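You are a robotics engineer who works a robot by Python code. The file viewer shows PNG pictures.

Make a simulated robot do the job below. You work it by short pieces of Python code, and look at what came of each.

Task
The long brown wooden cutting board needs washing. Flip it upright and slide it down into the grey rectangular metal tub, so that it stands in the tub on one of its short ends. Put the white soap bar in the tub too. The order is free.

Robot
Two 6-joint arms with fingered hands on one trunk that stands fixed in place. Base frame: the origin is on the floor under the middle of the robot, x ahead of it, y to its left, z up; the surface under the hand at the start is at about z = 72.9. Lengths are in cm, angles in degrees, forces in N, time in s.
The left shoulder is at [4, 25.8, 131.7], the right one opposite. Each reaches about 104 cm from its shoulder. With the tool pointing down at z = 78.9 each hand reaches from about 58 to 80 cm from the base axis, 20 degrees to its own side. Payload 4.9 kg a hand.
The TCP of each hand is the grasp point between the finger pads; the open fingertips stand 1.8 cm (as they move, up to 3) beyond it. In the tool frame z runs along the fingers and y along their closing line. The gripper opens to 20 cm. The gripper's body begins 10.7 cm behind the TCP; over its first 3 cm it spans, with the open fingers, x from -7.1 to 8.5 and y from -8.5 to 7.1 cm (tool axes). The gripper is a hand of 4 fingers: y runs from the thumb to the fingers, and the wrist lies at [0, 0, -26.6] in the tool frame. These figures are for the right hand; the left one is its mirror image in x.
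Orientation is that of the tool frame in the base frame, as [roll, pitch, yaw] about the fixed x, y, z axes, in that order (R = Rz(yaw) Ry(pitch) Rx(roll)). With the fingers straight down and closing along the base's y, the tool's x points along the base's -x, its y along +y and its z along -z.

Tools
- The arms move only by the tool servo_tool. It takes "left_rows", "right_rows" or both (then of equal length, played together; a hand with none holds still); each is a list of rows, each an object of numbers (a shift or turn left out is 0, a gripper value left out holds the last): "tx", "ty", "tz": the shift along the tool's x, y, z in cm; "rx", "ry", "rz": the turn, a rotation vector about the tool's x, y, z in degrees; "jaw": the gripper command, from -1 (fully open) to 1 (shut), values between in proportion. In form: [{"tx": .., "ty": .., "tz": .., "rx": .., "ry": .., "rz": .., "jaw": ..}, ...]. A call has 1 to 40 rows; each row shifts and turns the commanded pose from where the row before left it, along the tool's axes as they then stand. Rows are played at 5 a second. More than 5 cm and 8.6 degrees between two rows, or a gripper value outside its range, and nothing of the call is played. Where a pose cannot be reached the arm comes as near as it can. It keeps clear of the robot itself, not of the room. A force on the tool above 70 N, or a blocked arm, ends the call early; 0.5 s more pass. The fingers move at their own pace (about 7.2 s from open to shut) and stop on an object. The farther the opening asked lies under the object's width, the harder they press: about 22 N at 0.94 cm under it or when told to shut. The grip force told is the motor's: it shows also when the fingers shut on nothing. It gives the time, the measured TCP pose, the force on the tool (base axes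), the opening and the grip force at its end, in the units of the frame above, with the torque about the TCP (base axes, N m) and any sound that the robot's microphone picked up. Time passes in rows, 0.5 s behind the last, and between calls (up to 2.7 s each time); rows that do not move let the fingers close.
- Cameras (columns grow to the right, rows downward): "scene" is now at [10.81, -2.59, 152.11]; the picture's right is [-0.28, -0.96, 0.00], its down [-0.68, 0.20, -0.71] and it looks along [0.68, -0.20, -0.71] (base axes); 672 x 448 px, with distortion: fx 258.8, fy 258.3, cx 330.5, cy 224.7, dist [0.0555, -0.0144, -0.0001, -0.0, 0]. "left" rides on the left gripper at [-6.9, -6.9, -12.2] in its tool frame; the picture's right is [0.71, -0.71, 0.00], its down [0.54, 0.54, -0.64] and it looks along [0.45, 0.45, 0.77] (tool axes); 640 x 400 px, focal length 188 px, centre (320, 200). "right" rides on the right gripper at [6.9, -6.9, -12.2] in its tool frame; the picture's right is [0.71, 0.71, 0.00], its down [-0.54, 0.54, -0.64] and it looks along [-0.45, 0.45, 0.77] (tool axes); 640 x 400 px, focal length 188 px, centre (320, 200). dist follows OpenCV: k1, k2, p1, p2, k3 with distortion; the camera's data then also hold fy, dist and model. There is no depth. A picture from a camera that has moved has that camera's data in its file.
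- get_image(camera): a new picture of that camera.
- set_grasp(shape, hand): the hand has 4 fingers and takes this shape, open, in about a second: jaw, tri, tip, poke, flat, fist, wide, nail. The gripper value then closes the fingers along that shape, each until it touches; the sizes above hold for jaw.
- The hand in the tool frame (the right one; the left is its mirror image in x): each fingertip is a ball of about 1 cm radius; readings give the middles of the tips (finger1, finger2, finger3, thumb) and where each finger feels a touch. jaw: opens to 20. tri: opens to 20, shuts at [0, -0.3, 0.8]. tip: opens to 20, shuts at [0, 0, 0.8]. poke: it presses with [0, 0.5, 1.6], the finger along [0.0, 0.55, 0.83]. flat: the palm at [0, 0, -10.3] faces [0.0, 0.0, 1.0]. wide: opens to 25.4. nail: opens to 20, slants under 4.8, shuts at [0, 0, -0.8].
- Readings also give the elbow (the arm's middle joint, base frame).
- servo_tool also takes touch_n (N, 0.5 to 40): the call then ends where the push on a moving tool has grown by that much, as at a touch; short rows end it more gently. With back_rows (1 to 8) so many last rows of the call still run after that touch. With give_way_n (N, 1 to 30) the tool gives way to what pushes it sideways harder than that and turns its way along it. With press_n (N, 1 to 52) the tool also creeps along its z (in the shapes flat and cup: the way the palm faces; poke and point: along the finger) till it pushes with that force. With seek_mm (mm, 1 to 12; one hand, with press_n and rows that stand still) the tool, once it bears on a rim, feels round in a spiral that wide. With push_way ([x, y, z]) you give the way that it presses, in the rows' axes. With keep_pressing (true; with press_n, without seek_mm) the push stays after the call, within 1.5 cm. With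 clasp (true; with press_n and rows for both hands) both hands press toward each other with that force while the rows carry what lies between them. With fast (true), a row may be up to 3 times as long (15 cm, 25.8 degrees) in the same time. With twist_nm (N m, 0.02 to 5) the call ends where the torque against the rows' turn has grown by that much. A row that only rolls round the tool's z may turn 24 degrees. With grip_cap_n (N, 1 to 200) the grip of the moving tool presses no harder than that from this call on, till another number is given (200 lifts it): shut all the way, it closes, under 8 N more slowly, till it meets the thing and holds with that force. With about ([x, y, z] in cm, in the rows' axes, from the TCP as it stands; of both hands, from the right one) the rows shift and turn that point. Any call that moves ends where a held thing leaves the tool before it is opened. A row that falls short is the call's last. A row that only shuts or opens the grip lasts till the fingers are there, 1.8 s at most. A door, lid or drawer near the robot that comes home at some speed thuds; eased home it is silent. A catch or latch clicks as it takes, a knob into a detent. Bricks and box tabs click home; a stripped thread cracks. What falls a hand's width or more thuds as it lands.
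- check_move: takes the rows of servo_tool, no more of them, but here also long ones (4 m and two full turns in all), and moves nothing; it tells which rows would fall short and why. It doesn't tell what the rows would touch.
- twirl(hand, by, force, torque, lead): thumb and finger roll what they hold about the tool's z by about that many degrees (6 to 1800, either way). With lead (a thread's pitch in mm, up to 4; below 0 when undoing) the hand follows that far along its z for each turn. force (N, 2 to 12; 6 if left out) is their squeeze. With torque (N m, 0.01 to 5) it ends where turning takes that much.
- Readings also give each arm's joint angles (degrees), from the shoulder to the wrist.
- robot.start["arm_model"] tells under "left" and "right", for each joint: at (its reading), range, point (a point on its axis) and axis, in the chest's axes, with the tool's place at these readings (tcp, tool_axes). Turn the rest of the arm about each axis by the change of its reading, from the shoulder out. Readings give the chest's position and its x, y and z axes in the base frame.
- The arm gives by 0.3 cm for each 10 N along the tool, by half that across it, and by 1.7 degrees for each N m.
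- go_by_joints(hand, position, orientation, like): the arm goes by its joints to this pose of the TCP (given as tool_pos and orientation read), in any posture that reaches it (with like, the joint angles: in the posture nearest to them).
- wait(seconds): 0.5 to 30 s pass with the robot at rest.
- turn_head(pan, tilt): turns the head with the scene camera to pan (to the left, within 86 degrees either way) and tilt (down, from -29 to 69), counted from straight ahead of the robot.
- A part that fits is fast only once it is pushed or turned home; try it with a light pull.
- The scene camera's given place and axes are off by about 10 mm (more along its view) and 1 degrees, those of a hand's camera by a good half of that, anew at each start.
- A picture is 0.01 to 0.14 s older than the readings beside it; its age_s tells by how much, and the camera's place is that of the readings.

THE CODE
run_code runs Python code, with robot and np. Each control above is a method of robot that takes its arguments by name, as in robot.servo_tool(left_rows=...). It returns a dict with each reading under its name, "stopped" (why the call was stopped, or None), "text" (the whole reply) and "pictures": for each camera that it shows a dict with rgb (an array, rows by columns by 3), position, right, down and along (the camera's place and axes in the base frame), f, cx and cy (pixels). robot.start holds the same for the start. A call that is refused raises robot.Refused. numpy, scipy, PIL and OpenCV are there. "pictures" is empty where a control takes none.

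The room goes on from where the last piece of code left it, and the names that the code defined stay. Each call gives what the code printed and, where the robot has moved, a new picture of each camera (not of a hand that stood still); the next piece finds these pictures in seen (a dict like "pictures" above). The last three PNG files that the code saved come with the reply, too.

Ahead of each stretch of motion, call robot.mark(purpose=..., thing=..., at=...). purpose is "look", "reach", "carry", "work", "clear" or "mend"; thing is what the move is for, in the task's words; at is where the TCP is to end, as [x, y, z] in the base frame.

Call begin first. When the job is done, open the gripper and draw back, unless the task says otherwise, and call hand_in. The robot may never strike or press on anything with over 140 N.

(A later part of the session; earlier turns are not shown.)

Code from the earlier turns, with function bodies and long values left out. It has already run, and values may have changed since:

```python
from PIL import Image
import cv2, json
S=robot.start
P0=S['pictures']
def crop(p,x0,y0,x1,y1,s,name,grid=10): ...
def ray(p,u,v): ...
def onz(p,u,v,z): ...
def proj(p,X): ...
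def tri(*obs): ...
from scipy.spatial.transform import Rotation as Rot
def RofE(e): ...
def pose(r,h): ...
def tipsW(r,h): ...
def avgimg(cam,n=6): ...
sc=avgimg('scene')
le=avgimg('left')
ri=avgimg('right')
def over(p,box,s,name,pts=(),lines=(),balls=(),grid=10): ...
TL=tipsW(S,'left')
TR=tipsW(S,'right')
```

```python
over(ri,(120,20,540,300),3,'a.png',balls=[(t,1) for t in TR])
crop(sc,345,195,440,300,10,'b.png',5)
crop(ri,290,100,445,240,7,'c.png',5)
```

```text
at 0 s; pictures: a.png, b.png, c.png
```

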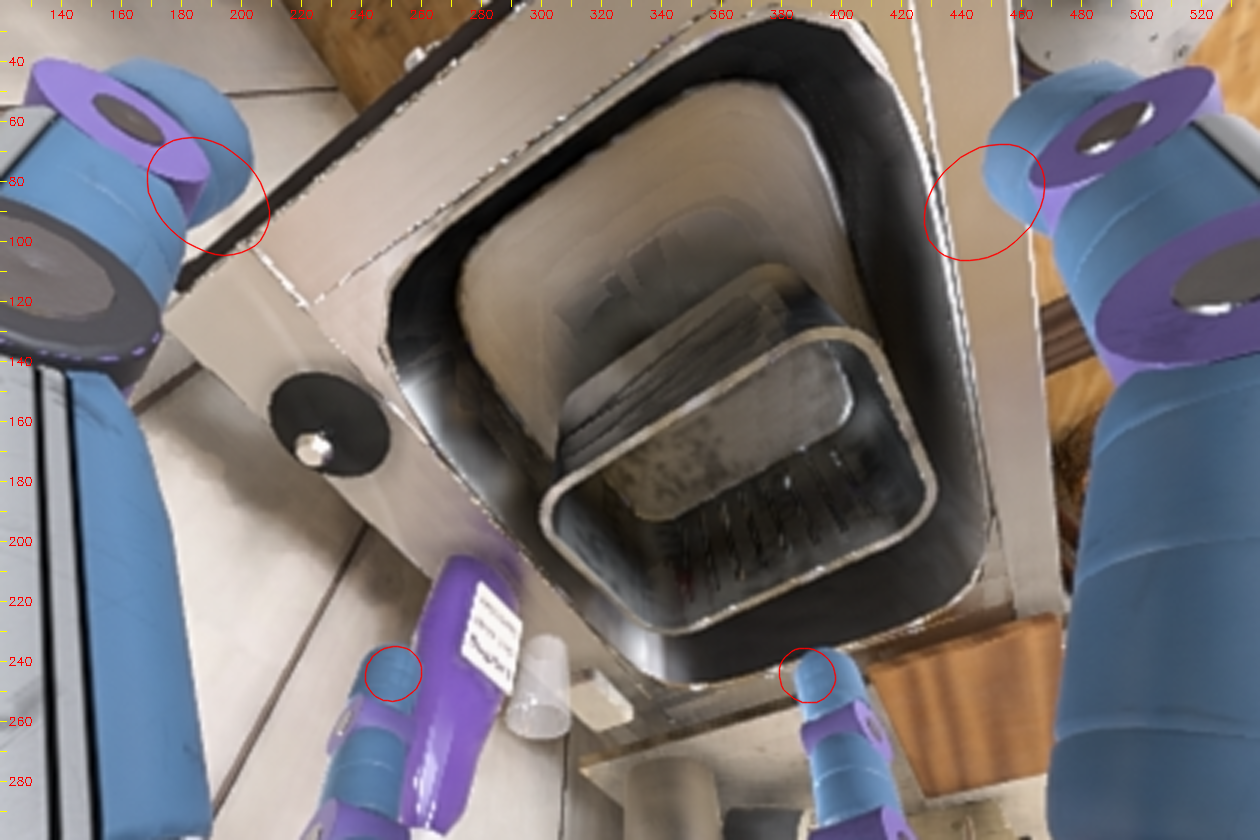

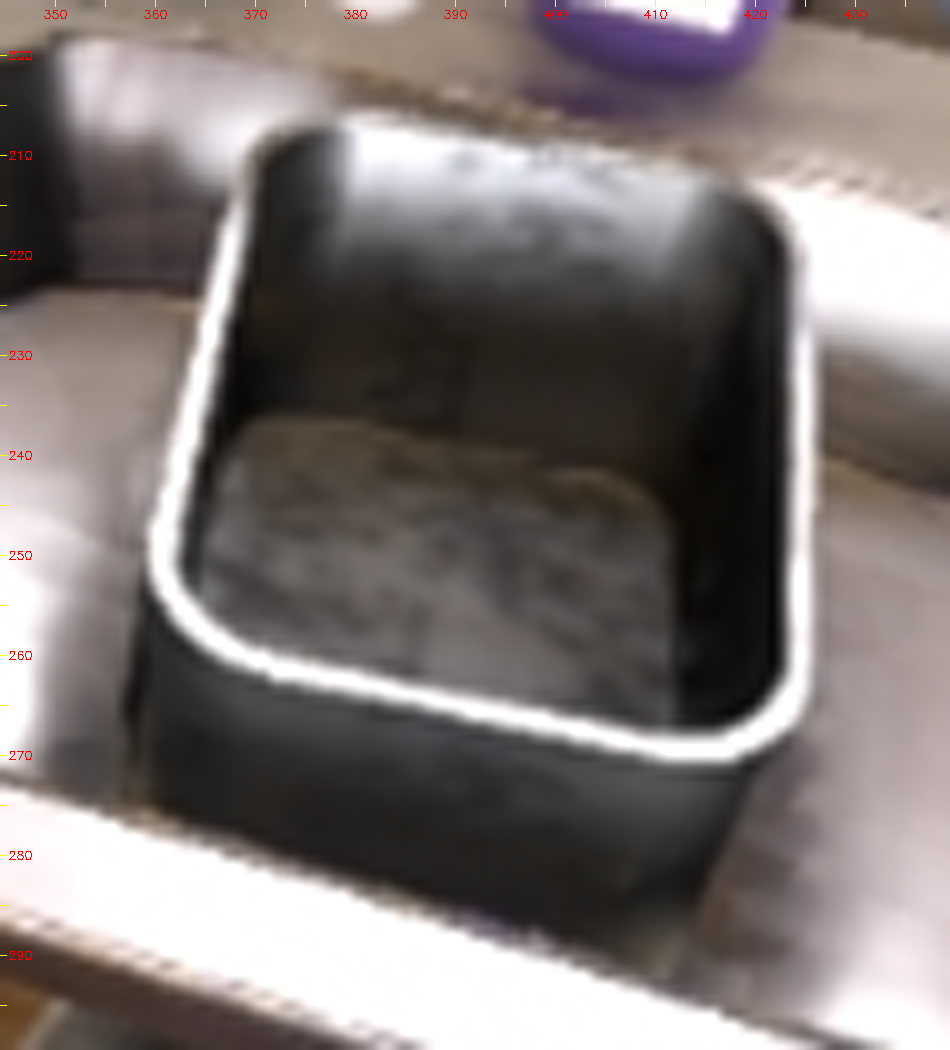

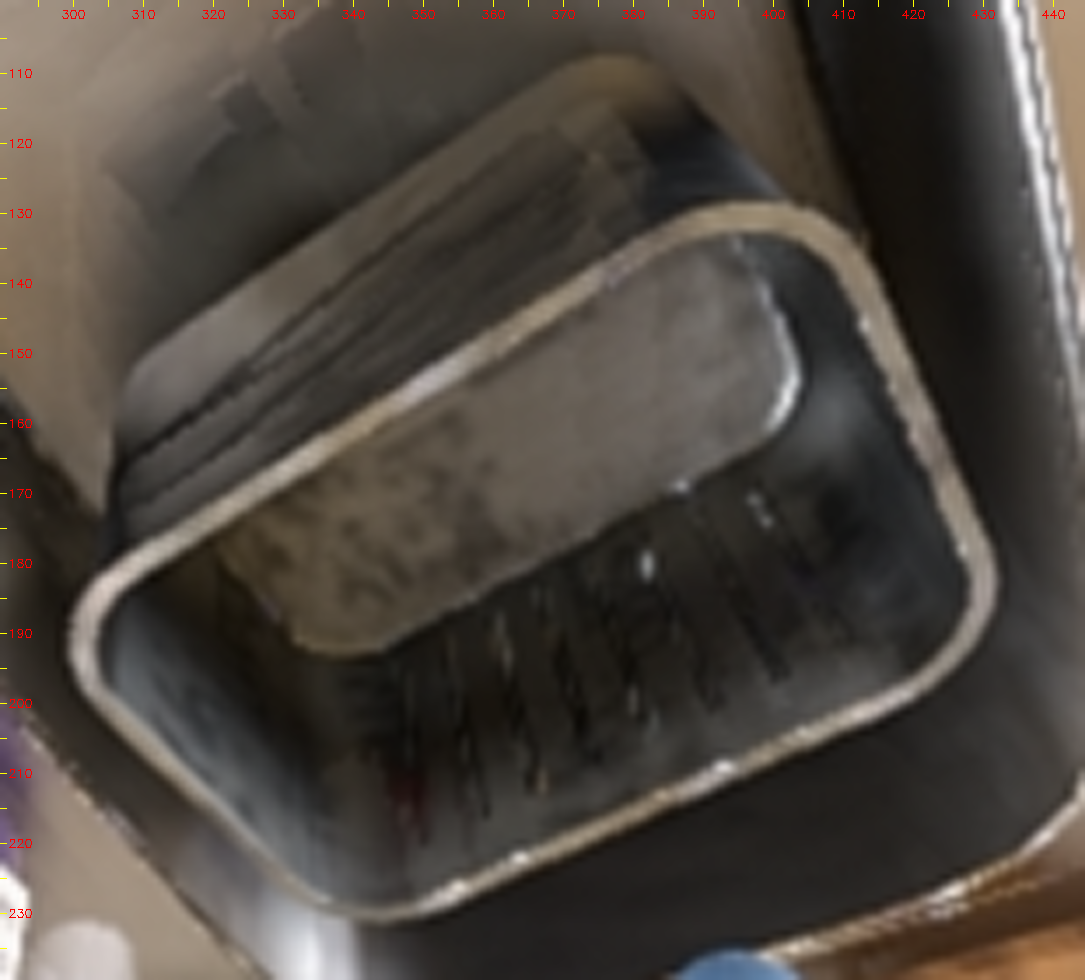

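```python
from scipy.optimize import least_squares
def adj(p,x):
    q=dict(p);R=np.stack([p['right'],p['down'],p['along']],1)
    U,_,Vt=np.linalg.svd(R);R=U@Vt
    q['position']=np.array(p['position'])+R@x[:3]
    R2=R@Rot.from_rotvec(np.radians(x[3:6])).as_matrix()
    q['right'],q['down'],q['along']=R2.T
    return q
def cv_(pts,x0,y0,s): return [(x0+a/s-0.5,y0+b/s-0.5) for a,b in pts]
def rrect_sd(P,c,ang,a,b,r):
    d=np.array(P)[...,:2]-c;ca,sa=np.cos(np.radians(ang)),np.sin(np.radians(ang))
    q=np.abs(np.stack([d[...,0]*ca+d[...,1]*sa,-d[...,0]*sa+d[...,1]*ca],-1))-[a-r,b-r]
    return np.linalg.norm(np.maximum(q,0),axis=-1)+np.minimum(q.max(-1),0)-r
def rrect(c,ang,a,b,r,z):
    pts=[]
    for k,(sx,sy) in enumerate([(1,1),(-1,1),(-1,-1),(1,-1)]):
        for t in np.linspace(0,90,6)+90*k:
            pts.append([sx*(a-r)+r*np.cos(np.radians(t)),sy*(b-r)+r*np.sin(np.radians(t))])
    pts.append(pts[0]);pts=np.array(pts);ca,sa=np.cos(np.radians(ang)),np.sin(np.radians(ang))
    return np.c_[c[0]+pts[:,0]*ca-pts[:,1]*sa,c[1]+pts[:,0]*sa+pts[:,1]*ca,np.full(len(pts),z)]
rim_s=cv_([(237,210),(200,370),(165,520),(170,595),(215,643),(280,668),(480,712),(680,746),(760,735),(797,680),(801,500),(803,330),(795,240),(745,185),(340,118),(270,135)],345,195,10)
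rim_r=cv_([(130,568),(300,460),(500,335),(680,230),(760,215),(840,255),(910,400),(970,530),(982,595),(945,660),(850,715),(650,800),(450,892),(370,915),(300,885),(200,800),(110,710),(85,645)],290,100,7)
fl_s=cv_([(260,425),(330,420),(450,445),(600,470),(655,500),(675,560),(677,700),(205,560),(225,470)],345,195,10)
fl_r=cv_([(230,565),(285,625),(340,655),(400,645),(550,560),(740,460),(790,410),(795,360),(760,280)],290,100,7)
outl={'right':{3:[(166.2,39.5),(186.2,45.5),(199.5,59.5),(203.8,72.8)],0:[(484.5,40.5),(466.2,45.5),(452.8,57.8),(447.8,72.8)],2:[(251.2,234.5),(242.8,237.8),(259.5,242.2)],1:[(394.5,235.5),(385.2,244.5),(402.8,239.5)]},
'left':{0:[(189.5,68.2),(202.8,72.8),(212.8,84.5),(215.8,94.5)],3:[(444.5,65.2),(431.2,69.5),(422.2,79.5),(419.8,89.5)],1:[(254.5,231.2),(247.8,234.5),(263.5,238.8)],2:[(385.2,230.5),(376.5,237.8),(392.8,234.5)]}}
stip=[('left',0,248.6,171.9),('left',2,219.3,222.8),('left',3,274.7,197.3),('right',0,506.8,227.8),('right',1,443,193.1),('right',2,477.3,170.3),('right',3,539.5,198.3)]
shared=[[('s',462.3,203.3),('r',223.5,169)],[('s',459.2,210.2),('r',229,160.5)],[('s',339,168.5),('r',313,277)],[('s',302.5,259),('l',435,52)],[('s',278.5,267.5),('l',412.5,113.5)],[('s',384.8,176),('r',298.7,259.7)],[('s',352,180),('r',318.5,263.7)]]
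def tipc(h,i,dr,dz):
    t=np.array(S[h+'_fingertips'][i],float); t[:2]*=(11+dr)/np.linalg.norm(t[:2]); t[2]=0.8+dz
    p,R=pose(S,h); return p+R@t
def bcorn(x):
    c=x[:2];a=np.radians(x[2]);L,W,z=x[3:6]
    v=np.array([np.cos(a),np.sin(a)]);u=np.array([np.sin(a),-np.cos(a)])
    return {k:np.r_[c+sv*L/2*v+su*W/2*u,z] for k,(sv,su) in dict(nl=(1,-1),fl=(1,1),fr=(-1,1),nr=(-1,-1)).items()}
def res(x):
    C={'s':adj(sc,x[0:6]),'l':adj(le,x[6:12]),'r':adj(ri,x[12:18])}
    dr,dz,rad=x[18:21];r=[]
    r+=list(x[0:6]/[0.7,0.7,1.2,0.7,0.7,0.7])+list(x[6:12]/[.5,.5,.9,.5,.5,.5])+list(x[12:18]/[.5,.5,.9,.5,.5,.5])+[dr/0.1,dz/0.2,(rad-1)/0.1]
    for h,i,u,v in stip: r+=list((proj(C['s'],tipc(h,i,dr,dz))[0]-[u,v])/0.6)
    for h in outl:
        for i,L in outl[h].items():
            X=tipc(h,i,dr,dz)
            for u,v in L:
                o,d=ray(C[h[0]],u,v);r.append((np.linalg.norm(np.cross(X-o,d))-rad)/0.12)
    for ob in shared:
        A=np.zeros((3,3));b=np.zeros(3)
        for c,u,v in ob:
            o,d=ray(C[c],u,v);M=np.eye(3)-np.outer(d,d);A+=M;b+=M@o
        X=np.linalg.solve(A,b)
        for c,u,v in ob: r+=list((proj(C[c],X)[0]-[u,v])/0.8)
    B=bcorn(x[21:27])
    for c,k,u,v in [('s','nl',213,234),('s','fl',241.5,203.5),('s','fr',315.8,223.5),('s','nr',294.3,260.5),('l','nl',276,170.5),('r','fl',428,285.5),('r','fr',408.5,243.5),('r','nr',472.5,227)]:
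        r+=list((proj(C[c],B[k])[0]-[u,v])/0.8)
    for u,v in [(221,109),(221,68),(291,0),(426,0),(435,62),(417,89)]:
        r.append(rrect_sd(onz(C['l'],u,v,x[26]),x[21:23],x[23],x[24]/2,x[25]/2,0)/0.15)
    for c,L in (('s',rim_s),('r',rim_r)):
        r+=list(rrect_sd([onz(C[c],u,v,x[33]) for u,v in L],x[27:29],x[29],x[30],x[31],x[32])/0.2)
    for c,L in (('s',fl_s),('r',fl_r)):
        r+=list(rrect_sd([onz(C[c],u,v,x[35]) for u,v in L],x[27:29],x[29],x[30]-x[34],x[31]-x[34],x[32]-x[34])/0.35)
    return np.array(r)
x0=np.r_[np.zeros(20),1, 75.5,1.2,53,29.7,16.9,88.7, 62,-38,-30,12,9,3,86,0.5,72]
so=least_squares(res,x0,loss='soft_l1');X=so.x
print('cams',X[:18].reshape(3,6),'tip',X[18:21]);print('board',X[21:27]);print('tub',X[27:]);print(np.sqrt(np.mean(so.fun**2)))
print('sd',np.sqrt(np.diag(np.linalg.inv(so.jac.T@so.jac)))[21:])
CAL={'scene':X[0:6],'left':X[6:12],'right':X[12:18]}
Sc,Le,Ri=adj(sc,CAL['scene']),adj(le,CAL['left']),adj(ri,CAL['right'])
Cc={'s':Sc,'l':Le,'r':Ri}
for ob in shared: print(tri(*[(Cc[c],u,v) for c,u,v in ob]))
B=bcorn(X[21:27]);print(B)
bl=[B[k] for k in ('nl','fl','fr','nr','nl')]
rim=rrect(X[27:29],X[29],X[30],X[31],X[32],X[33]);flo=rrect(X[27:29],X[29],X[30]-X[34],X[31]-X[34],X[32]-X[34],X[35])
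over(Sc,(200,160,440,310),5,'a.png',lines=[bl,rim,flo],balls=[(t,1) for t in TL])
over(Ri,(270,90,500,300),5,'b.png',lines=[bl,rim,flo],balls=[(t,1) for t in TR])
over(Le,(120,0,520,300),3,'c.png',lines=[bl],balls=[(t,1) for t in TL])
```

```text
cams [[ 0.48 -0.61  0.76 -0.23  0.29  0.13]
 [ 0.07  0.31 -1.11  0.3  -0.14  0.62]
 [-0.19  0.18  1.25 -0.01 -0.43 -0.45]] tip [0.05 0.06 1.07]
board [75.83  0.02 52.89 29.68 16.72 88.6 ]
tub [ 60.83 -40.12 -31.16  12.83   9.58   4.08  89.09   0.72  73.58]
0.4979975415505655
sd [0.16 0.14 0.36 0.25 0.19 0.32 0.15 0.1  0.46 0.09 0.06 0.25 0.26 0.18
 0.45]
(array([ 67.  , -70.04,  89.79]), [0.09, 0.09])
(array([ 67.01, -70.22,  86.33]), [0.12, 0.12])
(array([105.24, -35.55,  87.41]), [0.03, 0.03])
(array([61.6 , -9.23, 86.29]), [0.05, 0.05])
(array([59.72, -1.51, 87.43]), [0.11, 0.11])
(array([ 85.1 , -47.18,  94.53]), [0.08, 0.08])
(array([ 94.36, -37.67,  88.3 ]), [0.07, 0.07])
{'nl': array([78.12, 16.89, 88.6 ]), 'fl': array([91.45,  6.81, 88.6 ]), 'fr': array([ 73.55, -16.86,  88.6 ]), 'nr': array([60.21, -6.77, 88.6 ])}
at 0 s; pictures: a.png, b.png, c.png
```

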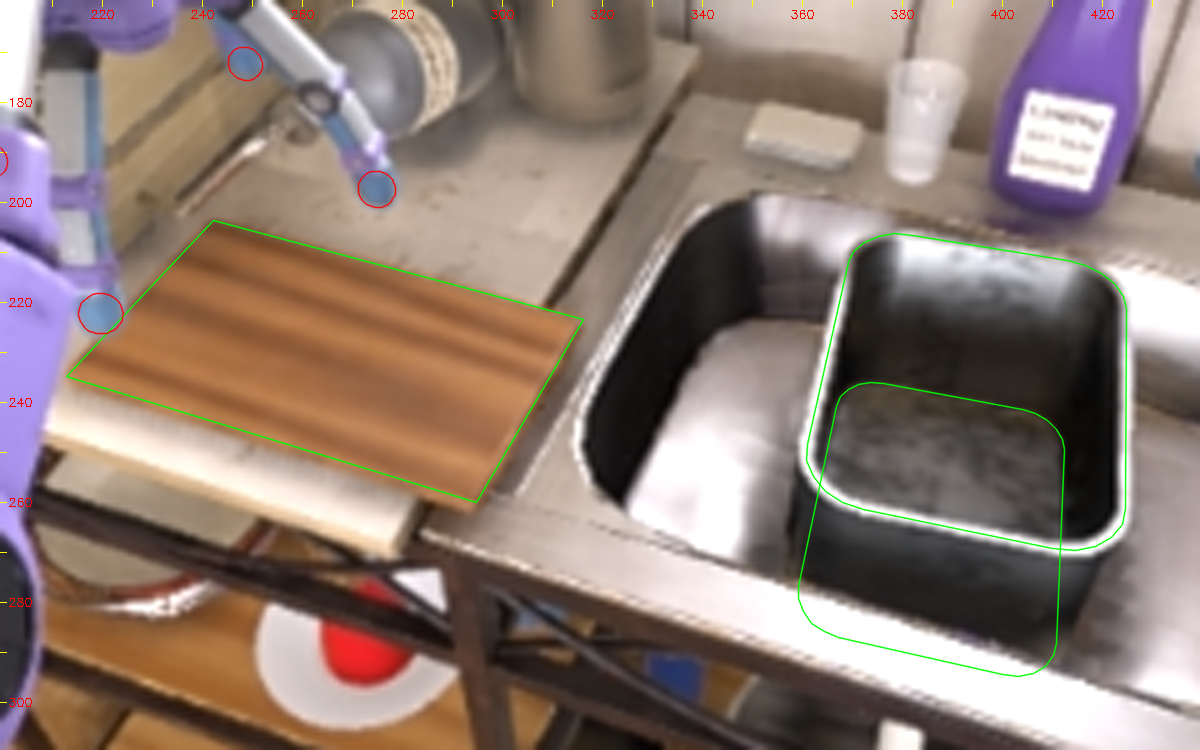

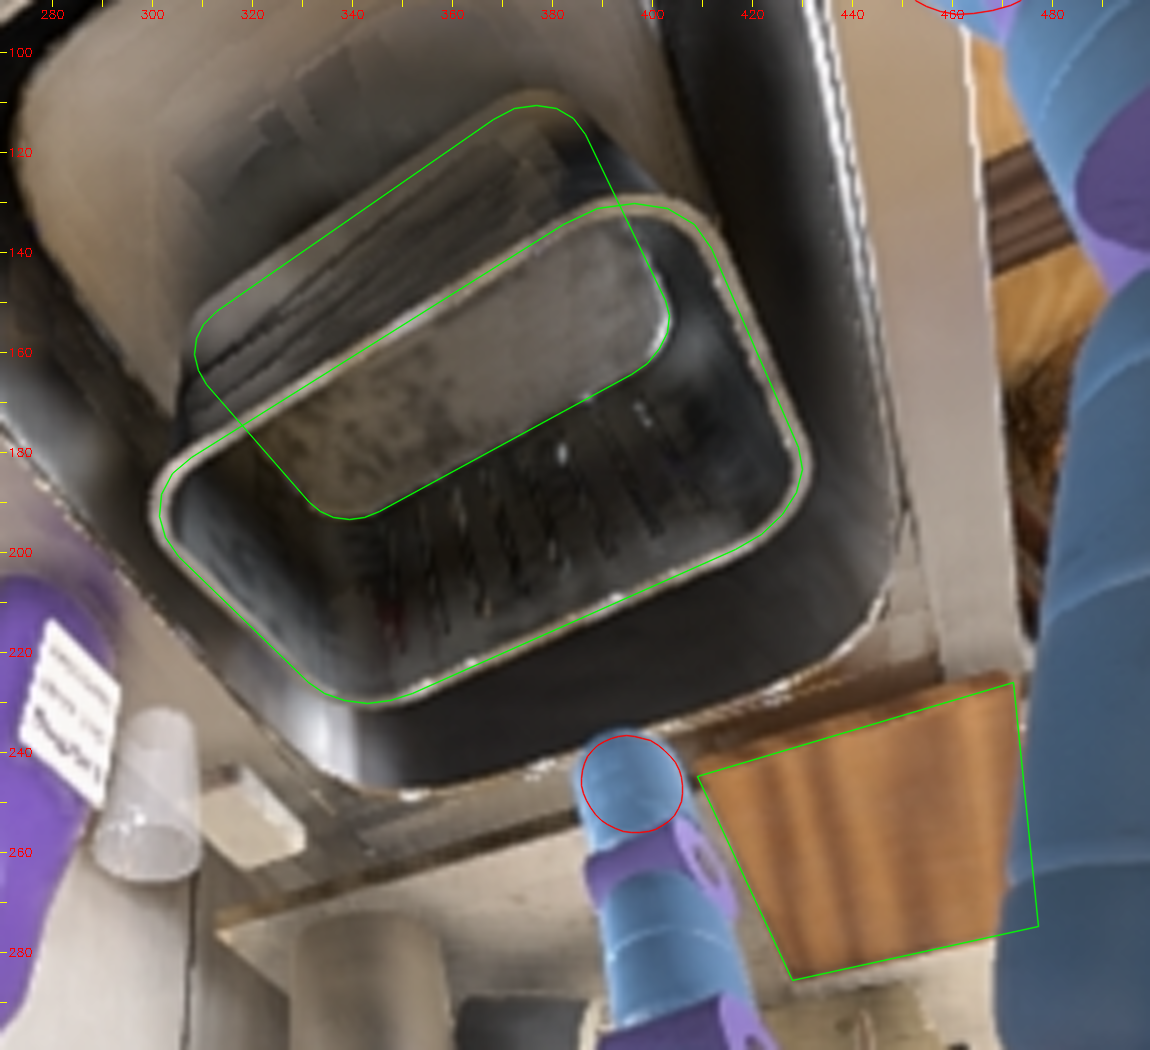

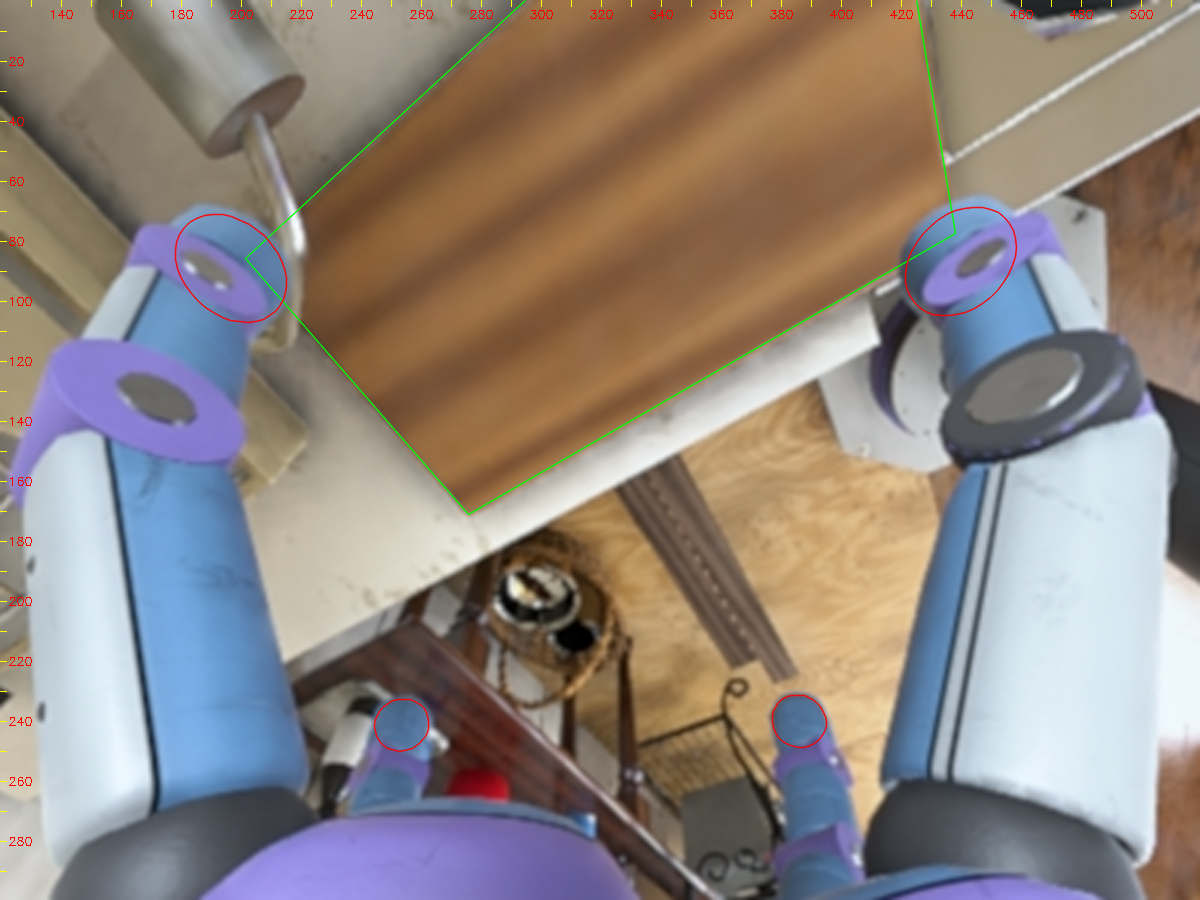

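```python
ang=np.radians(52.9);V=np.array([np.cos(ang),np.sin(ang),0]);U=np.array([np.sin(ang),-np.cos(ang),0]);Z=np.array([0,0,1.])
RW=np.stack([U,V,Z],1)
uv=lambda p:np.array(p)@RW
W=lambda u,v,z:RW@np.array([u,v,z],float)
def ortho(p,z,u0,u1,v0,v1,s=20):
    us=np.arange(u1,u0,-1/s);vs=np.arange(v1,v0,-1/s)
    G=us[:,None,None]*U+vs[None,:,None]*V+z*Z
    q=proj(p,G.reshape(-1,3)).reshape(len(us),len(vs),2).astype(np.float32)
    im=cv2.remap(p['rgb'],q[...,0],q[...,1],cv2.INTER_CUBIC)
    st=5 if s<25 else 2
    for u in range(int(np.ceil(u0/st)*st),int(u1)+1,st):
        y=int((u1-u)*s);cv2.putText(im,str(u),(2,y+4),0,0.4,(255,0,0),1)
        for v in range(int(np.ceil(v0/st)*st),int(v1)+1,st):
            x=int((v1-v)*s);cv2.drawMarker(im,(x,y),(255,255,0),cv2.MARKER_CROSS,5,1);cv2.putText(im,str(v),(x-8,12),0,0.4,(255,0,0),1)
    return im
Image.fromarray(ortho(Sc,86.3,40,115,-35,75,12)).save('a.png')
Image.fromarray(np.hstack([ortho(Sc,88.4,86,106,8,34,26),ortho(Ri,88.4,86,106,8,34,26)])).save('b.png')
crop(sc,270,0,600,230,4,'c.png')
print('tub',uv([*X[27:29],0]),'board',{k:uv(b) for k,b in B.items()})
for ob in shared: print(uv(tri(*[(Cc[c],u,v) for c,u,v in ob])[0]))
print('shoulders',uv([4,25.8,131.7]),uv([4,-25.8,131.7]),uv(S['left_tool_pos']),uv(S['right_tool_pos']))
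```

```text
tub [72.71  4.7   0.  ] board {'nl': array([52.12, 60.6 , 88.6 ]), 'fl': array([68.83, 60.59, 88.6 ]), 'fr': array([68.83, 30.92, 88.6 ]), 'nr': array([52.11, 30.92, 88.6 ])}
[ 95.69 -15.45  89.79]
[ 95.8  -15.59  86.33]
[105.38  35.13  87.41]
[54.7  29.8  86.29]
[48.54 34.82 87.43]
[96.33 13.7  94.53]
[97.98 26.87 88.3 ]
shoulders [-12.37  22.99 131.7 ] [ 18.75 -18.16 131.7 ] [ 55.43  48.74 107.09] [ 72.27 -14.82 111.95]
at 0 s; pictures: a.png, b.png, c.png
```

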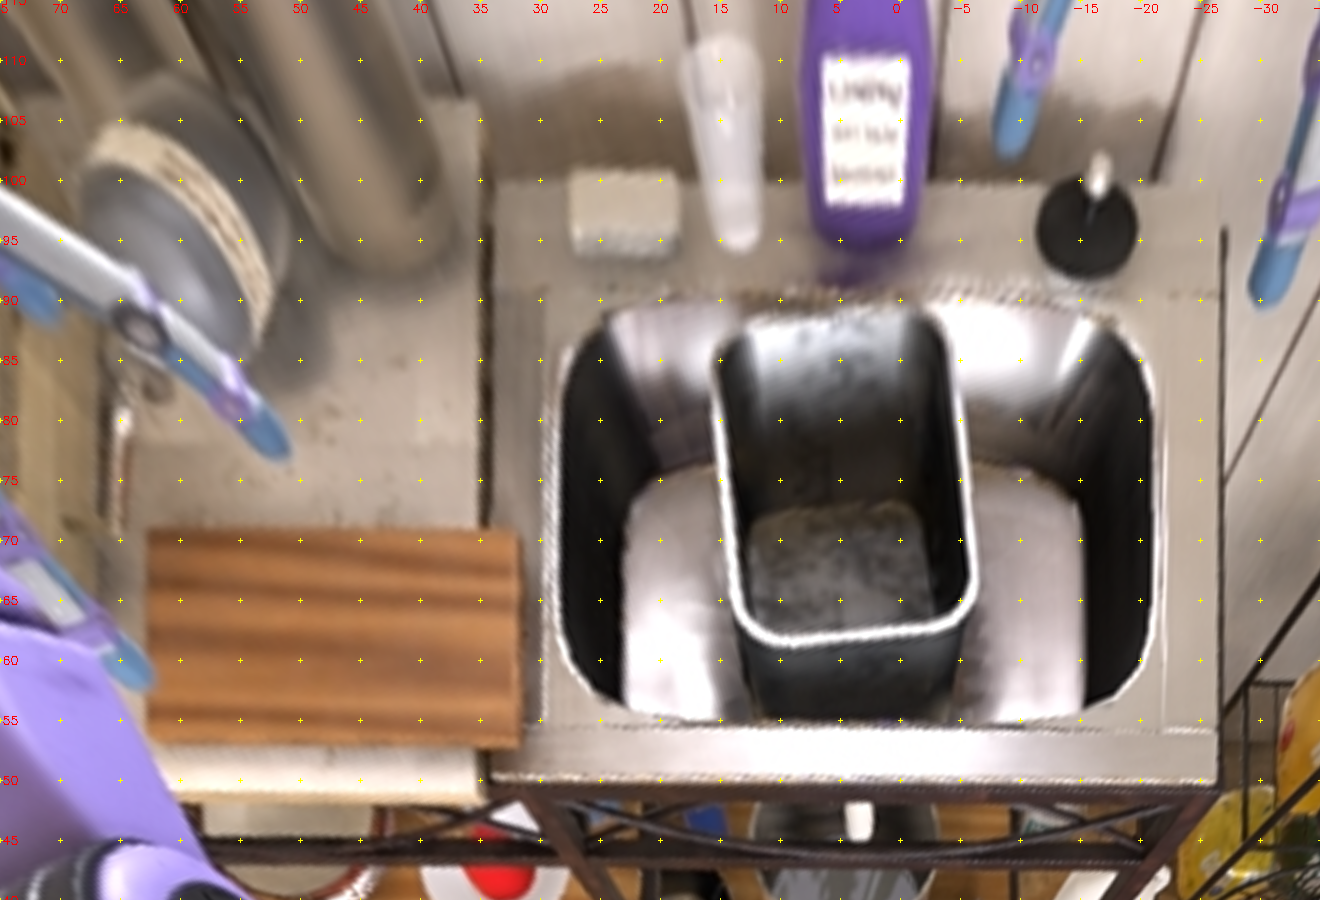

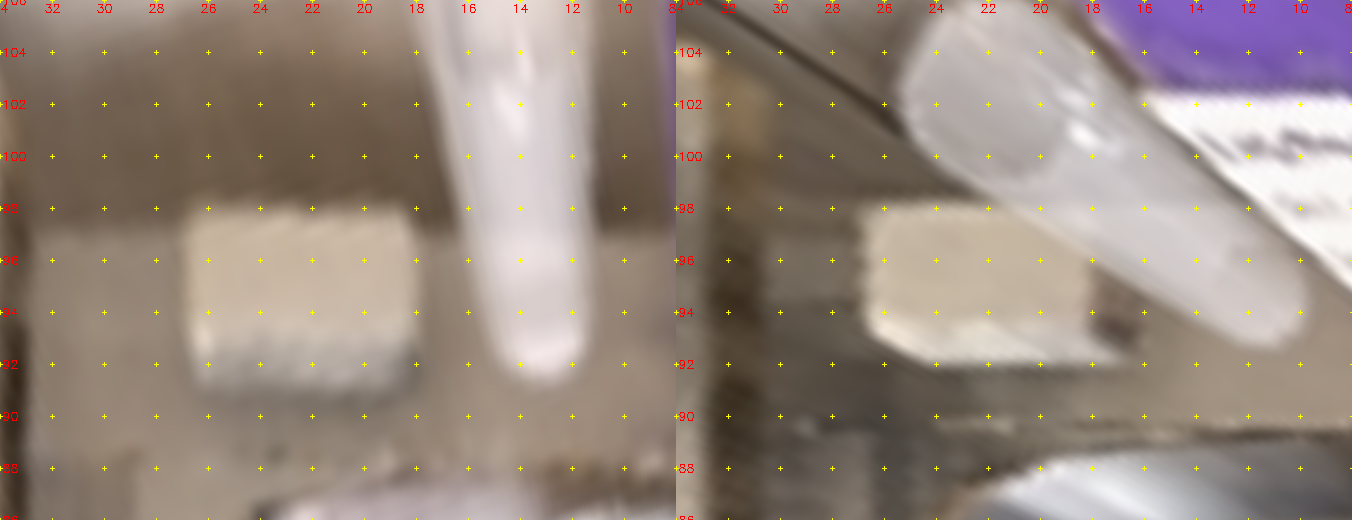

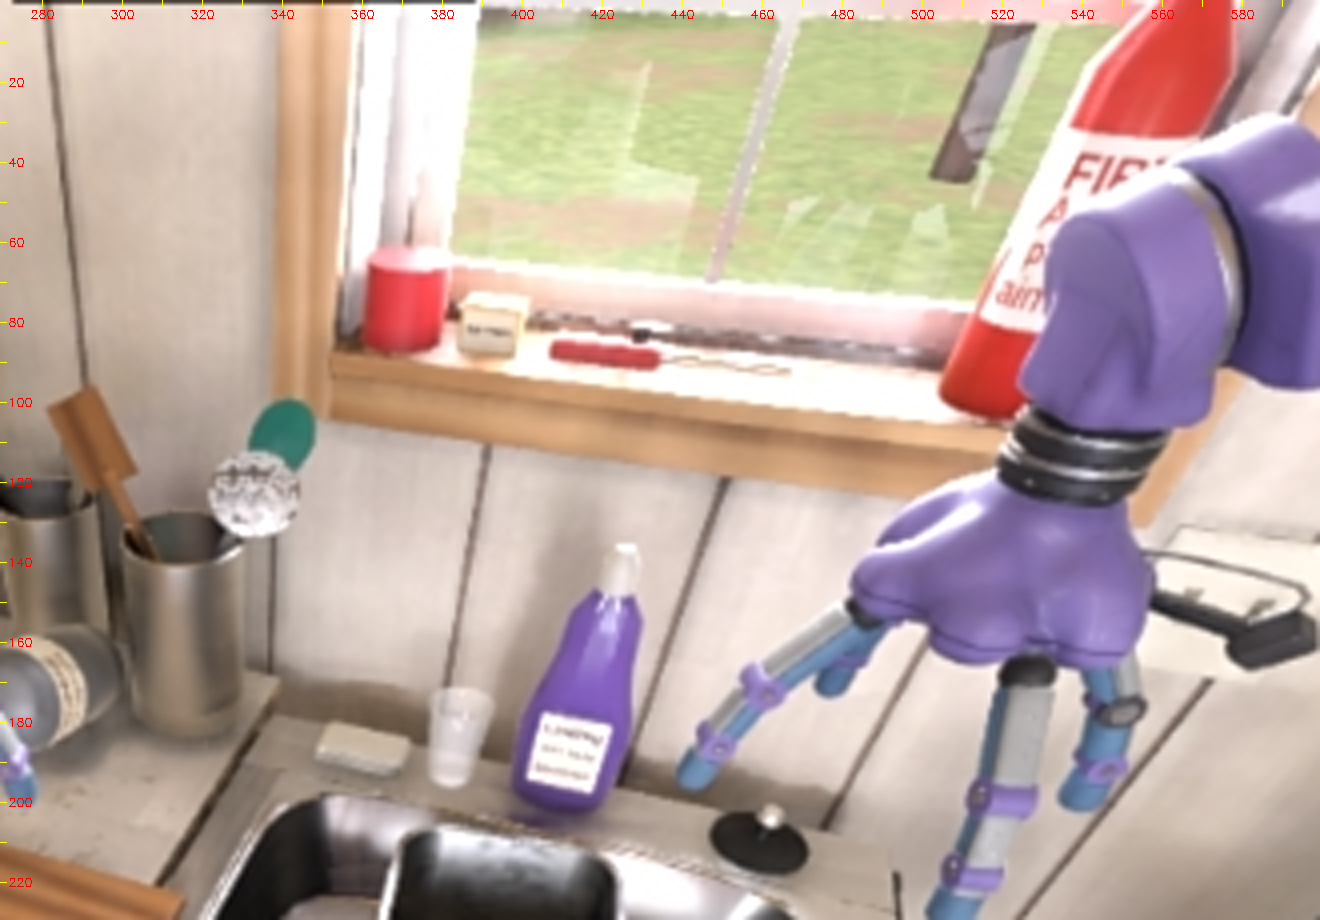

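```python
AM=S['arm_model'];CH=np.array([0,0,131.66])
def rotv(a,t):
    a=np.array(a,float);n=np.linalg.norm(a)
    if n<1e-9: return np.eye(3)
    a=a/n;K=np.array([[0,-a[2],a[1]],[a[2],0,-a[0]],[-a[1],a[0],0]]);t=np.radians(t)
    return np.eye(3)+np.sin(t)*K+(1-np.cos(t))*K@K
def fk(h,q):
    m=AM[h];R=np.eye(3);t=np.zeros(3);pts=[];ax=[]
    for i in range(7):
        p=np.array(m['point'][i]);a=np.array(m['axis'][i],float)
        pts.append(R@p+t+CH);ax.append(R@a)
        Ri=rotv(a,q[i]-m['at'][i]);t=R@(p-Ri@p)+t;R=R@Ri
    return R@np.array(m['tcp'])+t+CH,R@np.array(m['tool_axes']).T,np.array(pts),np.array(ax)
IDX=[0,1,3,4,5,6]
def ik(h,p,R,q0,it=60,lim=True):
    q=np.array(q0,float);rg=np.array(AM[h]['range'])
    for k in range(it):
        P,Rr,pts,ax=fk(h,q)
        e=np.r_[p-P,30*Rot.from_matrix(R@Rr.T).as_rotvec()]
        if np.linalg.norm(e)<0.01: break
        J=np.stack([np.r_[np.cross(ax[i],P-pts[i]),30*ax[i]] for i in IDX],1)
        d=np.degrees(np.linalg.solve(J.T@J+0.5*np.eye(6),J.T@e));m=np.abs(d).max()
        if m>20:d*=20/m
        q[IDX]+=d
        if lim:q=np.clip(q,rg[:,0],rg[:,1])
    return q,np.linalg.norm(e)
def allik(h,p,R,n=24):
    rg=np.array(AM[h]['range']);out=[];rs=np.random.RandomState(0)
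    for i in range(n):
        q,e=ik(h,p,R,rs.uniform(rg[:,0],rg[:,1]))
        if e<0.1 and not any(np.abs(q-o).max()<3 for o in out): out.append(q)
    return [o.round(0) for o in out]
def frame(az,pitch,roll):
    # tool z at azimuth az, pitch below horizontal; roll 0: tool y points down/back (thumb on top)
    z=np.array([np.cos(np.radians(az))*np.cos(np.radians(pitch)),np.sin(np.radians(az))*np.cos(np.radians(pitch)),-np.sin(np.radians(pitch))])
    x=np.array([np.sin(np.radians(az)),-np.cos(np.radians(az)),0]);y=np.cross(z,x)
    return np.stack([x,y,z],1)@rotv([0,0,1],roll)
print(fk('right',AM['right']['at'])[:2])
for e in (2,10,20,30,40):
    q=np.array(AM['right']['at']);q[3]=e;P=fk('right',q)[2];print(e,np.linalg.norm(P[5]-P[1]))
for pit in (60,55,50,45,40):
    R=frame(-37,pit,0);p=W(95.5,22.8,87.6)-1.9*R[:,2]
    print('soap',pit,allik('right',p,R))
print('tub soap',allik('right',W(74,5.5,78),frame(-31,84,0)))
for az in (-5,8,20):
  for roll in (45,135,-45,-135):
    R=frame(az,5,roll);print('board',az,roll,'cam',R@[6.9,-6.9,0],allik('right',W(45,35,88),R))
for pit in (70,60,50):
    R=frame(-25,pit,0);print('left poke',pit,allik('left',W(71,39,89),R),allik('left',W(58,37,89),R))
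```

```text
(array([ 48.67, -55.38, 112.04]), array([[-0.92,  0.39,  0.  ],
       [ 0.39,  0.92,  0.  ],
       [ 0.  ,  0.  , -1.  ]]))
2 77.19746588682936
10 77.373576395198
20 77.06423136419468
30 76.16898543824432
40 74.69467365759323
soap 60 [array([ 66.,   4.,   0.,  18., 144.,  70.,  20.]), array([  66.,    4.,    0.,   18.,    2.,  -70., -121.])]
soap 55 [array([ 57.,   3.,   0.,  32., 140.,  73.,  20.]), array([  57.,    3.,    0.,   32.,    0.,  -73., -120.])]
soap 50 [array([ 52.,   2.,   0.,  40., 136.,  71.,  22.]), array([  52.,    2.,    0.,   40.,   -5.,  -71., -119.])]
soap 45 [array([ 48.,   1.,   0.,  45., 133.,  67.,  26.]), array([  48.,    1.,    0.,   45.,  -10.,  -67., -117.])]
soap 40 [array([ 45.,   0.,   0.,  48., 129.,  63.,  30.]), array([  45.,    0.,    0.,   48.,  -17.,  -63., -115.])]
tub soap [array([ 22.,  16.,   0.,  79., 152., 119., -13.]), array([  22.,   16.,    0.,   79.,   52., -119., -112.])]
board -5 45 cam [-0.85 -9.72  0.  ] []
board -5 135 cam [-0.85  0.07 -9.72] []
board -5 -45 cam [ 0.85 -0.07  9.72] []
board -5 -135 cam [0.85 9.72 0.  ] []
board 8 45 cam [ 1.36 -9.66  0.  ] []
board 8 135 cam [-0.84 -0.12 -9.72] []
board 8 -45 cam [0.84 0.12 9.72] []
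board 8 -135 cam [-1.36  9.66  0.  ] []
board 20 45 cam [ 3.34 -9.17  0.  ] []
board 20 135 cam [-0.8  -0.29 -9.72] []
board 20 -45 cam [0.8  0.29 9.72] []
board 20 -135 cam [-3.34  9.17  0.  ] []
left poke 70 [] []
left poke 60 [] []
left poke 50 [] []
at 0 s; pictures: none, as the robot has not moved
```

```python
def wik(h,w,q0=None):
    rg=np.array(AM[h]['range']);q=np.array([30,10,0,70,0,0,0.]) if q0 is None else q0.copy()
    for k in range(40):
        P,Rr,pts,ax=fk(h,q);e=w-pts[5]
        if np.linalg.norm(e)<0.02:break
        J=np.stack([np.cross(ax[i],pts[5]-pts[i]) for i in (0,1,3)],1)
        d=np.degrees(np.linalg.solve(J.T@J+1*np.eye(3),J.T@e));m=np.abs(d).max()
        if m>25:d*=25/m
        q[[0,1,3]]+=d;q[3]=np.clip(q[3],10,170)
    return q,np.linalg.norm(e)
for h,vs in (('right',range(40,-21,-5)),('left',range(70,4,-5))):
  for z in (90,100,114):
    print(h,'z',z,'j2 by u(rows), v:',list(vs))
    for u in range(70,9,-10):
        row=[]
        for v in vs:
            q,e=wik(h,W(u,v,z));row.append('%4d'%q[1] if e<0.1 and q[3]<144 else '   .')
        print(u,''.join(row))
```

```text
right z 90 j2 by u(rows), v: [40, 35, 30, 25, 20, 15, 10, 5, 0, -5, -10, -15, -20]
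70    .   .   .   .   0   3   7  11  16  21  27  32  38
60    .   . -10  -8  -5  -1   2   7  13  19  26  34  41
50    . -19 -18 -16 -13  -9  -5   0   7  14  23  32  42
40  -28 -28 -28 -26 -24 -21 -16 -10  -3   5  15  26  37
30  -37 -38 -39 -39 -38 -36 -32 -26 -19 -10   0  12  25
20  -46 -49 -51 -53 -54 -54 -51 -46 -39 -29 -18  -5   7
10  -53 -57 -62-112-107 -76-104 -69 -61 -50 -37 -25 -12
right z 100 j2 by u(rows), v: [40, 35, 30, 25, 20, 15, 10, 5, 0, -5, -10, -15, -20]
70    .   .  -5  -2   0   4   9  14  20  27  34  41  49
60    . -14 -12  -9  -6  -2   3   9  17  26  36  47  61
50  -24 -23 -22 -20 -16 -12  -6   0  10  21  35  52  81
40  -34 -35 -35 -34 -32 -29 -23 -15  -5   8  25  47   .
30  -46 -49 -52 -54 -56 -56 -52 -45 -33 -18   1  25  57
20  -59 -67 -99   .   .   .   .   .   . -70 -39 -12  15
10  -73   .   .   .   .   .   .   .   .   .   . -57 -24
right z 114 j2 by u(rows), v: [40, 35, 30, 25, 20, 15, 10, 5, 0, -5, -10, -15, -20]
70    .  -9  -6  -3   0   5  11  17  26  35  45  58  78
60  -18 -17 -15 -12  -7  -2   4  13  24  38  57   .   .
50  -29 -28 -27 -25 -22 -17  -9   1  15  36  78   .   .
40  -42 -45 -47 -48 -48 -45 -39 -28 -10  18   .   .   .
30  -61 -72   .   .   .   .   .   .   .   .   .   .   .
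20    .   .   .   .   .   .   .   .   .   .   .   .   .
10    .   .   .   .   .   .   .   .   .   .   .   .   .
left z 90 j2 by u(rows), v: [70, 65, 60, 55, 50, 45, 40, 35, 30, 25, 20, 15, 10, 5]
70    .   .   .   .   .   .   .   .   .   .   .   .   .   .
60    .   .   .   .   .   .   .   .   .   .   .   .   .   .
50    .   .   .   .   .   . -18 -22 -26 -30 -34 -37 -40 -43
40    .   .  -1  -5  -8 -13 -18 -23 -28 -33 -38 -43 -48 -51
30    9   6   3   0  -4  -9 -15 -21 -28 -35 -42 -49 -56 -61
20   17  14  11   7   2  -3  -9 -17 -26 -35 -44 -54 -64-106
10   26  24  22  18  13   7   0  -8 -18 -29 -41 -53 -66 -96
left z 100 j2 by u(rows), v: [70, 65, 60, 55, 50, 45, 40, 35, 30, 25, 20, 15, 10, 5]
70    .   .   .   .   .   .   .   .   .   .   .   .   .   .
60    .   .   .   .   .   .   .   .   .   .   .   .   .   .
50    .   .   .  -9 -13 -17 -22 -26 -31 -36 -41 -46 -50 -53
40    4   1  -1  -6 -10 -16 -22 -28 -35 -43 -50 -58 -65 -72
30   11   8   4   0  -5 -12 -20 -28 -38 -50 -63 -85   .   .
20   20  18  14   9   3  -4 -13 -25 -39 -56   .   .   .   .
10   33  32  29  25  19  11   0 -13 -31 -55   .   .   .   .
left z 114 j2 by u(rows), v: [70, 65, 60, 55, 50, 45, 40, 35, 30, 25, 20, 15, 10, 5]
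70    .   .   .   .   .   .   .   .   .   .   .   .   .   .
60    .   .   .   .   .   . -23 -28 -32 -37 -41 -45 -48 -51
50    .  -3  -6 -10 -15 -20 -26 -32 -39 -45 -52 -59 -66 -71
40    5   1  -2  -7 -13 -19 -27 -37 -47 -59 -78   .   .   .
30   13  10   5   0  -7 -16 -27 -41 -61   .   .   .   .   .
20   25  23  19  13   5  -6 -21 -43   .   .   .   .   .   .
10   44  45  43  40  32  20   0 -30   .   .   .   .   .   .
at 0 s; pictures: none, as the robot has not moved
```

```python
pR,RR=pose(S,'right');pL,RL=pose(S,'left')
print('start',allik('right',pR,RR,60))
for roll in (0,):
  for pit in (55,45):
    R=frame(-37,pit,roll);p=W(95.5,22.8,87.6)-1.9*R[:,2]
    print('soap',pit,allik('right',p,R,50))
    print('presoap',pit,allik('right',p-20*R[:,2],R,50))
for az in (33,38):
  for roll in (45,135,-45,-135):
    R=frame(az,10,roll);print('board',az,roll,'cam',uv(R@[6.9,-6.9,0]),allik('right',W(45,33,88),R))
for roll in (45,135,-45,-135):
  for (u,v,z,az,pit) in [(50,31,100,38,25),(58,22,110,45,45),(65,10,117,53,70),(70,2,119,59,90),(70,-3,100,59,82)]:
    print('flip',roll,pit,allik('right',W(u,v,z),frame(az,pit,roll)))
for az,pit in ((-55,50),(-65,50),(-60,60)):
    R=frame(az,pit,0);print('left poke',az,pit,allik('left',W(70.5,39,89),R),allik('left',W(57.5,35,89),R))
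```

```text
start [array([-10., 116.,   0., 101., 140., -90., -30.]), array([-10., 116.,   0., 101., -93.,  90.,  96.])]
soap 55 [array([ 57.,   3.,   0.,  32., 140.,  73.,  20.]), array([  57.,    3.,    0.,   32.,    0.,  -73., -120.])]
presoap 55 [array([ 45.,  -4.,   0.,  78., 117., 116.,  -8.]), array([  45.,   -4.,    0.,   78.,   15., -116., -110.])]
soap 45 [array([ 48.,   1.,   0.,  45., 133.,  67.,  26.]), array([  48.,    1.,    0.,   45.,  -10.,  -67., -117.])]
presoap 45 [array([ 34., -10.,   0.,  89., 113., 102.,  -1.]), array([  34.,  -10.,    0.,   89.,   -3., -102., -117.])]
board 33 45 cam [ 9.18 -3.32  0.  ] [array([ -21.,  -23.,    0.,  109., -134.,   47.,  -52.]), array([-21., -23.,   0., 109.,  70., -47., 153.])]
board 33 135 cam [-0.58 -1.59 -9.61] [array([ -21.,  -23.,    0.,  109., -134.,   47.,   38.]), array([ -21.,  -23.,    0.,  109.,   70.,  -47., -117.])]
board 33 -45 cam [0.58 1.59 9.61] [array([ -21.,  -23.,    0.,  109., -134.,   47., -142.]), array([-21., -23.,   0., 109.,  70., -47.,  63.])]
board 33 -135 cam [-9.18  3.32  0.  ] [array([-21., -23.,   0., 109.,  70., -47., -27.]), array([ -21.,  -23.,    0.,  109., -134.,   47.,  128.])]
board 38 45 cam [ 9.43 -2.51  0.  ] [array([ -19.,  -18.,    0.,  108., -133.,   51.,  -51.]), array([-19., -18.,   0., 108.,  74., -51., 156.])]
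board 38 135 cam [-0.44 -1.64 -9.61] [array([ -19.,  -18.,    0.,  108., -133.,   51.,   39.]), array([ -19.,  -18.,    0.,  108.,   74.,  -51., -114.])]
board 38 -45 cam [0.44 1.64 9.61] [array([-19., -18.,   0., 108.,  74., -51.,  66.]), array([ -19.,  -18.,    0.,  108., -133.,   51., -141.])]
board 38 -135 cam [-9.43  2.51  0.  ] [array([-19., -18.,   0., 108.,  74., -51., -24.]), array([ -19.,  -18.,    0.,  108., -133.,   51.,  129.])]
flip 45 25 [array([  -7.,  -19.,    0.,  125.,   50.,  -84., -158.])]
flip 45 45 [array([  21.,   15.,    0.,  123.,   90., -126., -110.])]
flip 45 70 []
flip 45 90 []
flip 45 82 [array([-34., 136.,   0., 103., -56.,  49., -21.]), array([  22.,   44.,    0.,  103.,  121., -154., -115.])]
flip 135 25 [array([ -7., -19.,   0., 125.,  50., -84., -68.])]
flip 135 45 [array([  21.,   15.,    0.,  123.,   90., -126.,  -20.])]
flip 135 70 []
flip 135 90 []
flip 135 82 [array([-34., 136.,   0., 103., -56.,  49.,  69.]), array([  22.,   44.,    0.,  103.,  121., -154.,  -25.]), array([-34., 136.,   0., 103., 150., -49., -85.])]
flip -45 25 [array([ -7., -19.,   0., 125.,  50., -84., 112.])]
flip -45 45 [array([  21.,   15.,    0.,  123.,   90., -126.,  160.])]
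flip -45 70 []
flip -45 90 []
flip -45 82 [array([  22.,   44.,    0.,  103.,  121., -154.,  155.]), array([ -34.,  136.,    0.,  103.,  -56.,   49., -111.]), array([-34., 136.,   0., 103., 150., -49.,  95.])]
flip -135 25 [array([ -7., -19.,   0., 125.,  50., -84.,  22.])]
flip -135 45 [array([  21.,   15.,    0.,  123.,   90., -126.,   70.])]
flip -135 70 []
flip -135 90 []
flip -135 82 [array([  22.,   44.,    0.,  103.,  121., -154.,   65.]), array([-34., 136.,   0., 103., 150., -49.,   5.])]
left poke -55 50 [array([ 46., -20.,   0.,  47.,  35., -76., 155.])] []
left poke -65 50 [array([ 52., -18.,   0.,  36.,  44., -78., 144.])] [array([  23.,  -22.,    0.,   82.,   46., -103.,  154.]), array([ 23., -22.,   0.,  82., 162., 103., -91.])]
left poke -60 60 [array([ 58., -20.,   0.,  29.,  33., -79., 156.])] []
at 0 s; pictures: none, as the robot has not moved
```

```python
def onu(p,a,b,u):
    o,d=ray(p,a,b);return uv(o+d*(u-o@U)/(d@U))
def onv(p,a,b,v):
    o,d=ray(p,a,b);return uv(o+d*(v-o@V)/(d@V))
print('rack top back',[onu(Sc,627,207,u) for u in (85,95,104)])
print('potholder',[uv(onz(Sc,560,322,z)) for z in (60,70,80,90,100)])
print('yellow',[uv(onz(Sc,665,242,z)) for z in (60,70,80,90,100)])
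print('sill',[onu(Sc,352,87,u) for u in (100,103)],[onu(Sc,352,104,u) for u in (100,104)])
print('ext',onu(Sc,515,104,102))
print('bottle top',onu(Sc,426,136,96.3),onu(Sc,398,185,96.3),onu(Sc,427,180,96.3),onu(Sc,417,148,96.3))
print('holder',onu(Sc,315,134,98),onu(Sc,331,135,98),'skimmer',[onu(Sc,333,123,u) for u in (88,92,96)],onu(Sc,340,108,98))
print('skimmer tri',uv(tri((Sc,333,123),(Ri,337,348))[0]),tri((Sc,333,123),(Ri,337,348))[1])
print('pipe',uv(tri((Sc,252,188),(Le,207,40))[0]),tri((Sc,252,188),(Le,207,40))[1])
crop(sc,440,170,672,448,4,'a.png')
crop(ri,200,230,500,380,4,'b.png')
crop(sc,190,250,510,448,4,'c.png')
```

```text
rack top back [array([ 85.  , -47.87, 106.83]), array([ 95.  , -54.95, 100.71]), array([104.  , -61.32,  95.19])]
potholder [array([ 79.32, -57.5 ,  60.  ]), array([ 71.92, -50.78,  70.  ]), array([ 64.53, -44.05,  80.  ]), array([ 57.13, -37.33,  90.  ]), array([ 49.73, -30.61, 100.  ])]
yellow [array([ 138.63, -108.54,   60.  ]), array([124.78, -96.27,  70.  ]), array([110.94, -84.  ,  80.  ]), array([ 97.09, -71.73,  90.  ]), array([ 83.25, -59.46, 100.  ])]
sill [array([100.  ,  29.77, 122.68]), array([103.  ,  30.63, 121.69])] [array([100.  ,  29.42, 117.46]), array([104.  ,  30.55, 115.91])]
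ext [102.   -17.7  122.37]
bottle top [ 96.3    3.18 112.23] [96.3   8.14 91.65] [96.3  -1.37 96.29] [ 96.3    4.9  107.73]
holder [ 98.    42.78 105.46] [ 98.    36.26 106.2 ] skimmer [array([ 88.  ,  31.92, 115.59]), array([ 92.  ,  33.36, 113.69]), array([ 96.  ,  34.79, 111.8 ])] [ 98.    33.02 116.4 ]
skimmer tri [ 96.92  35.24 110.61] [0.67, 0.67]
pipe [68.97 53.03 97.7 ] [0.99, 0.99]
at 0 s; pictures: a.png, b.png, c.png
```

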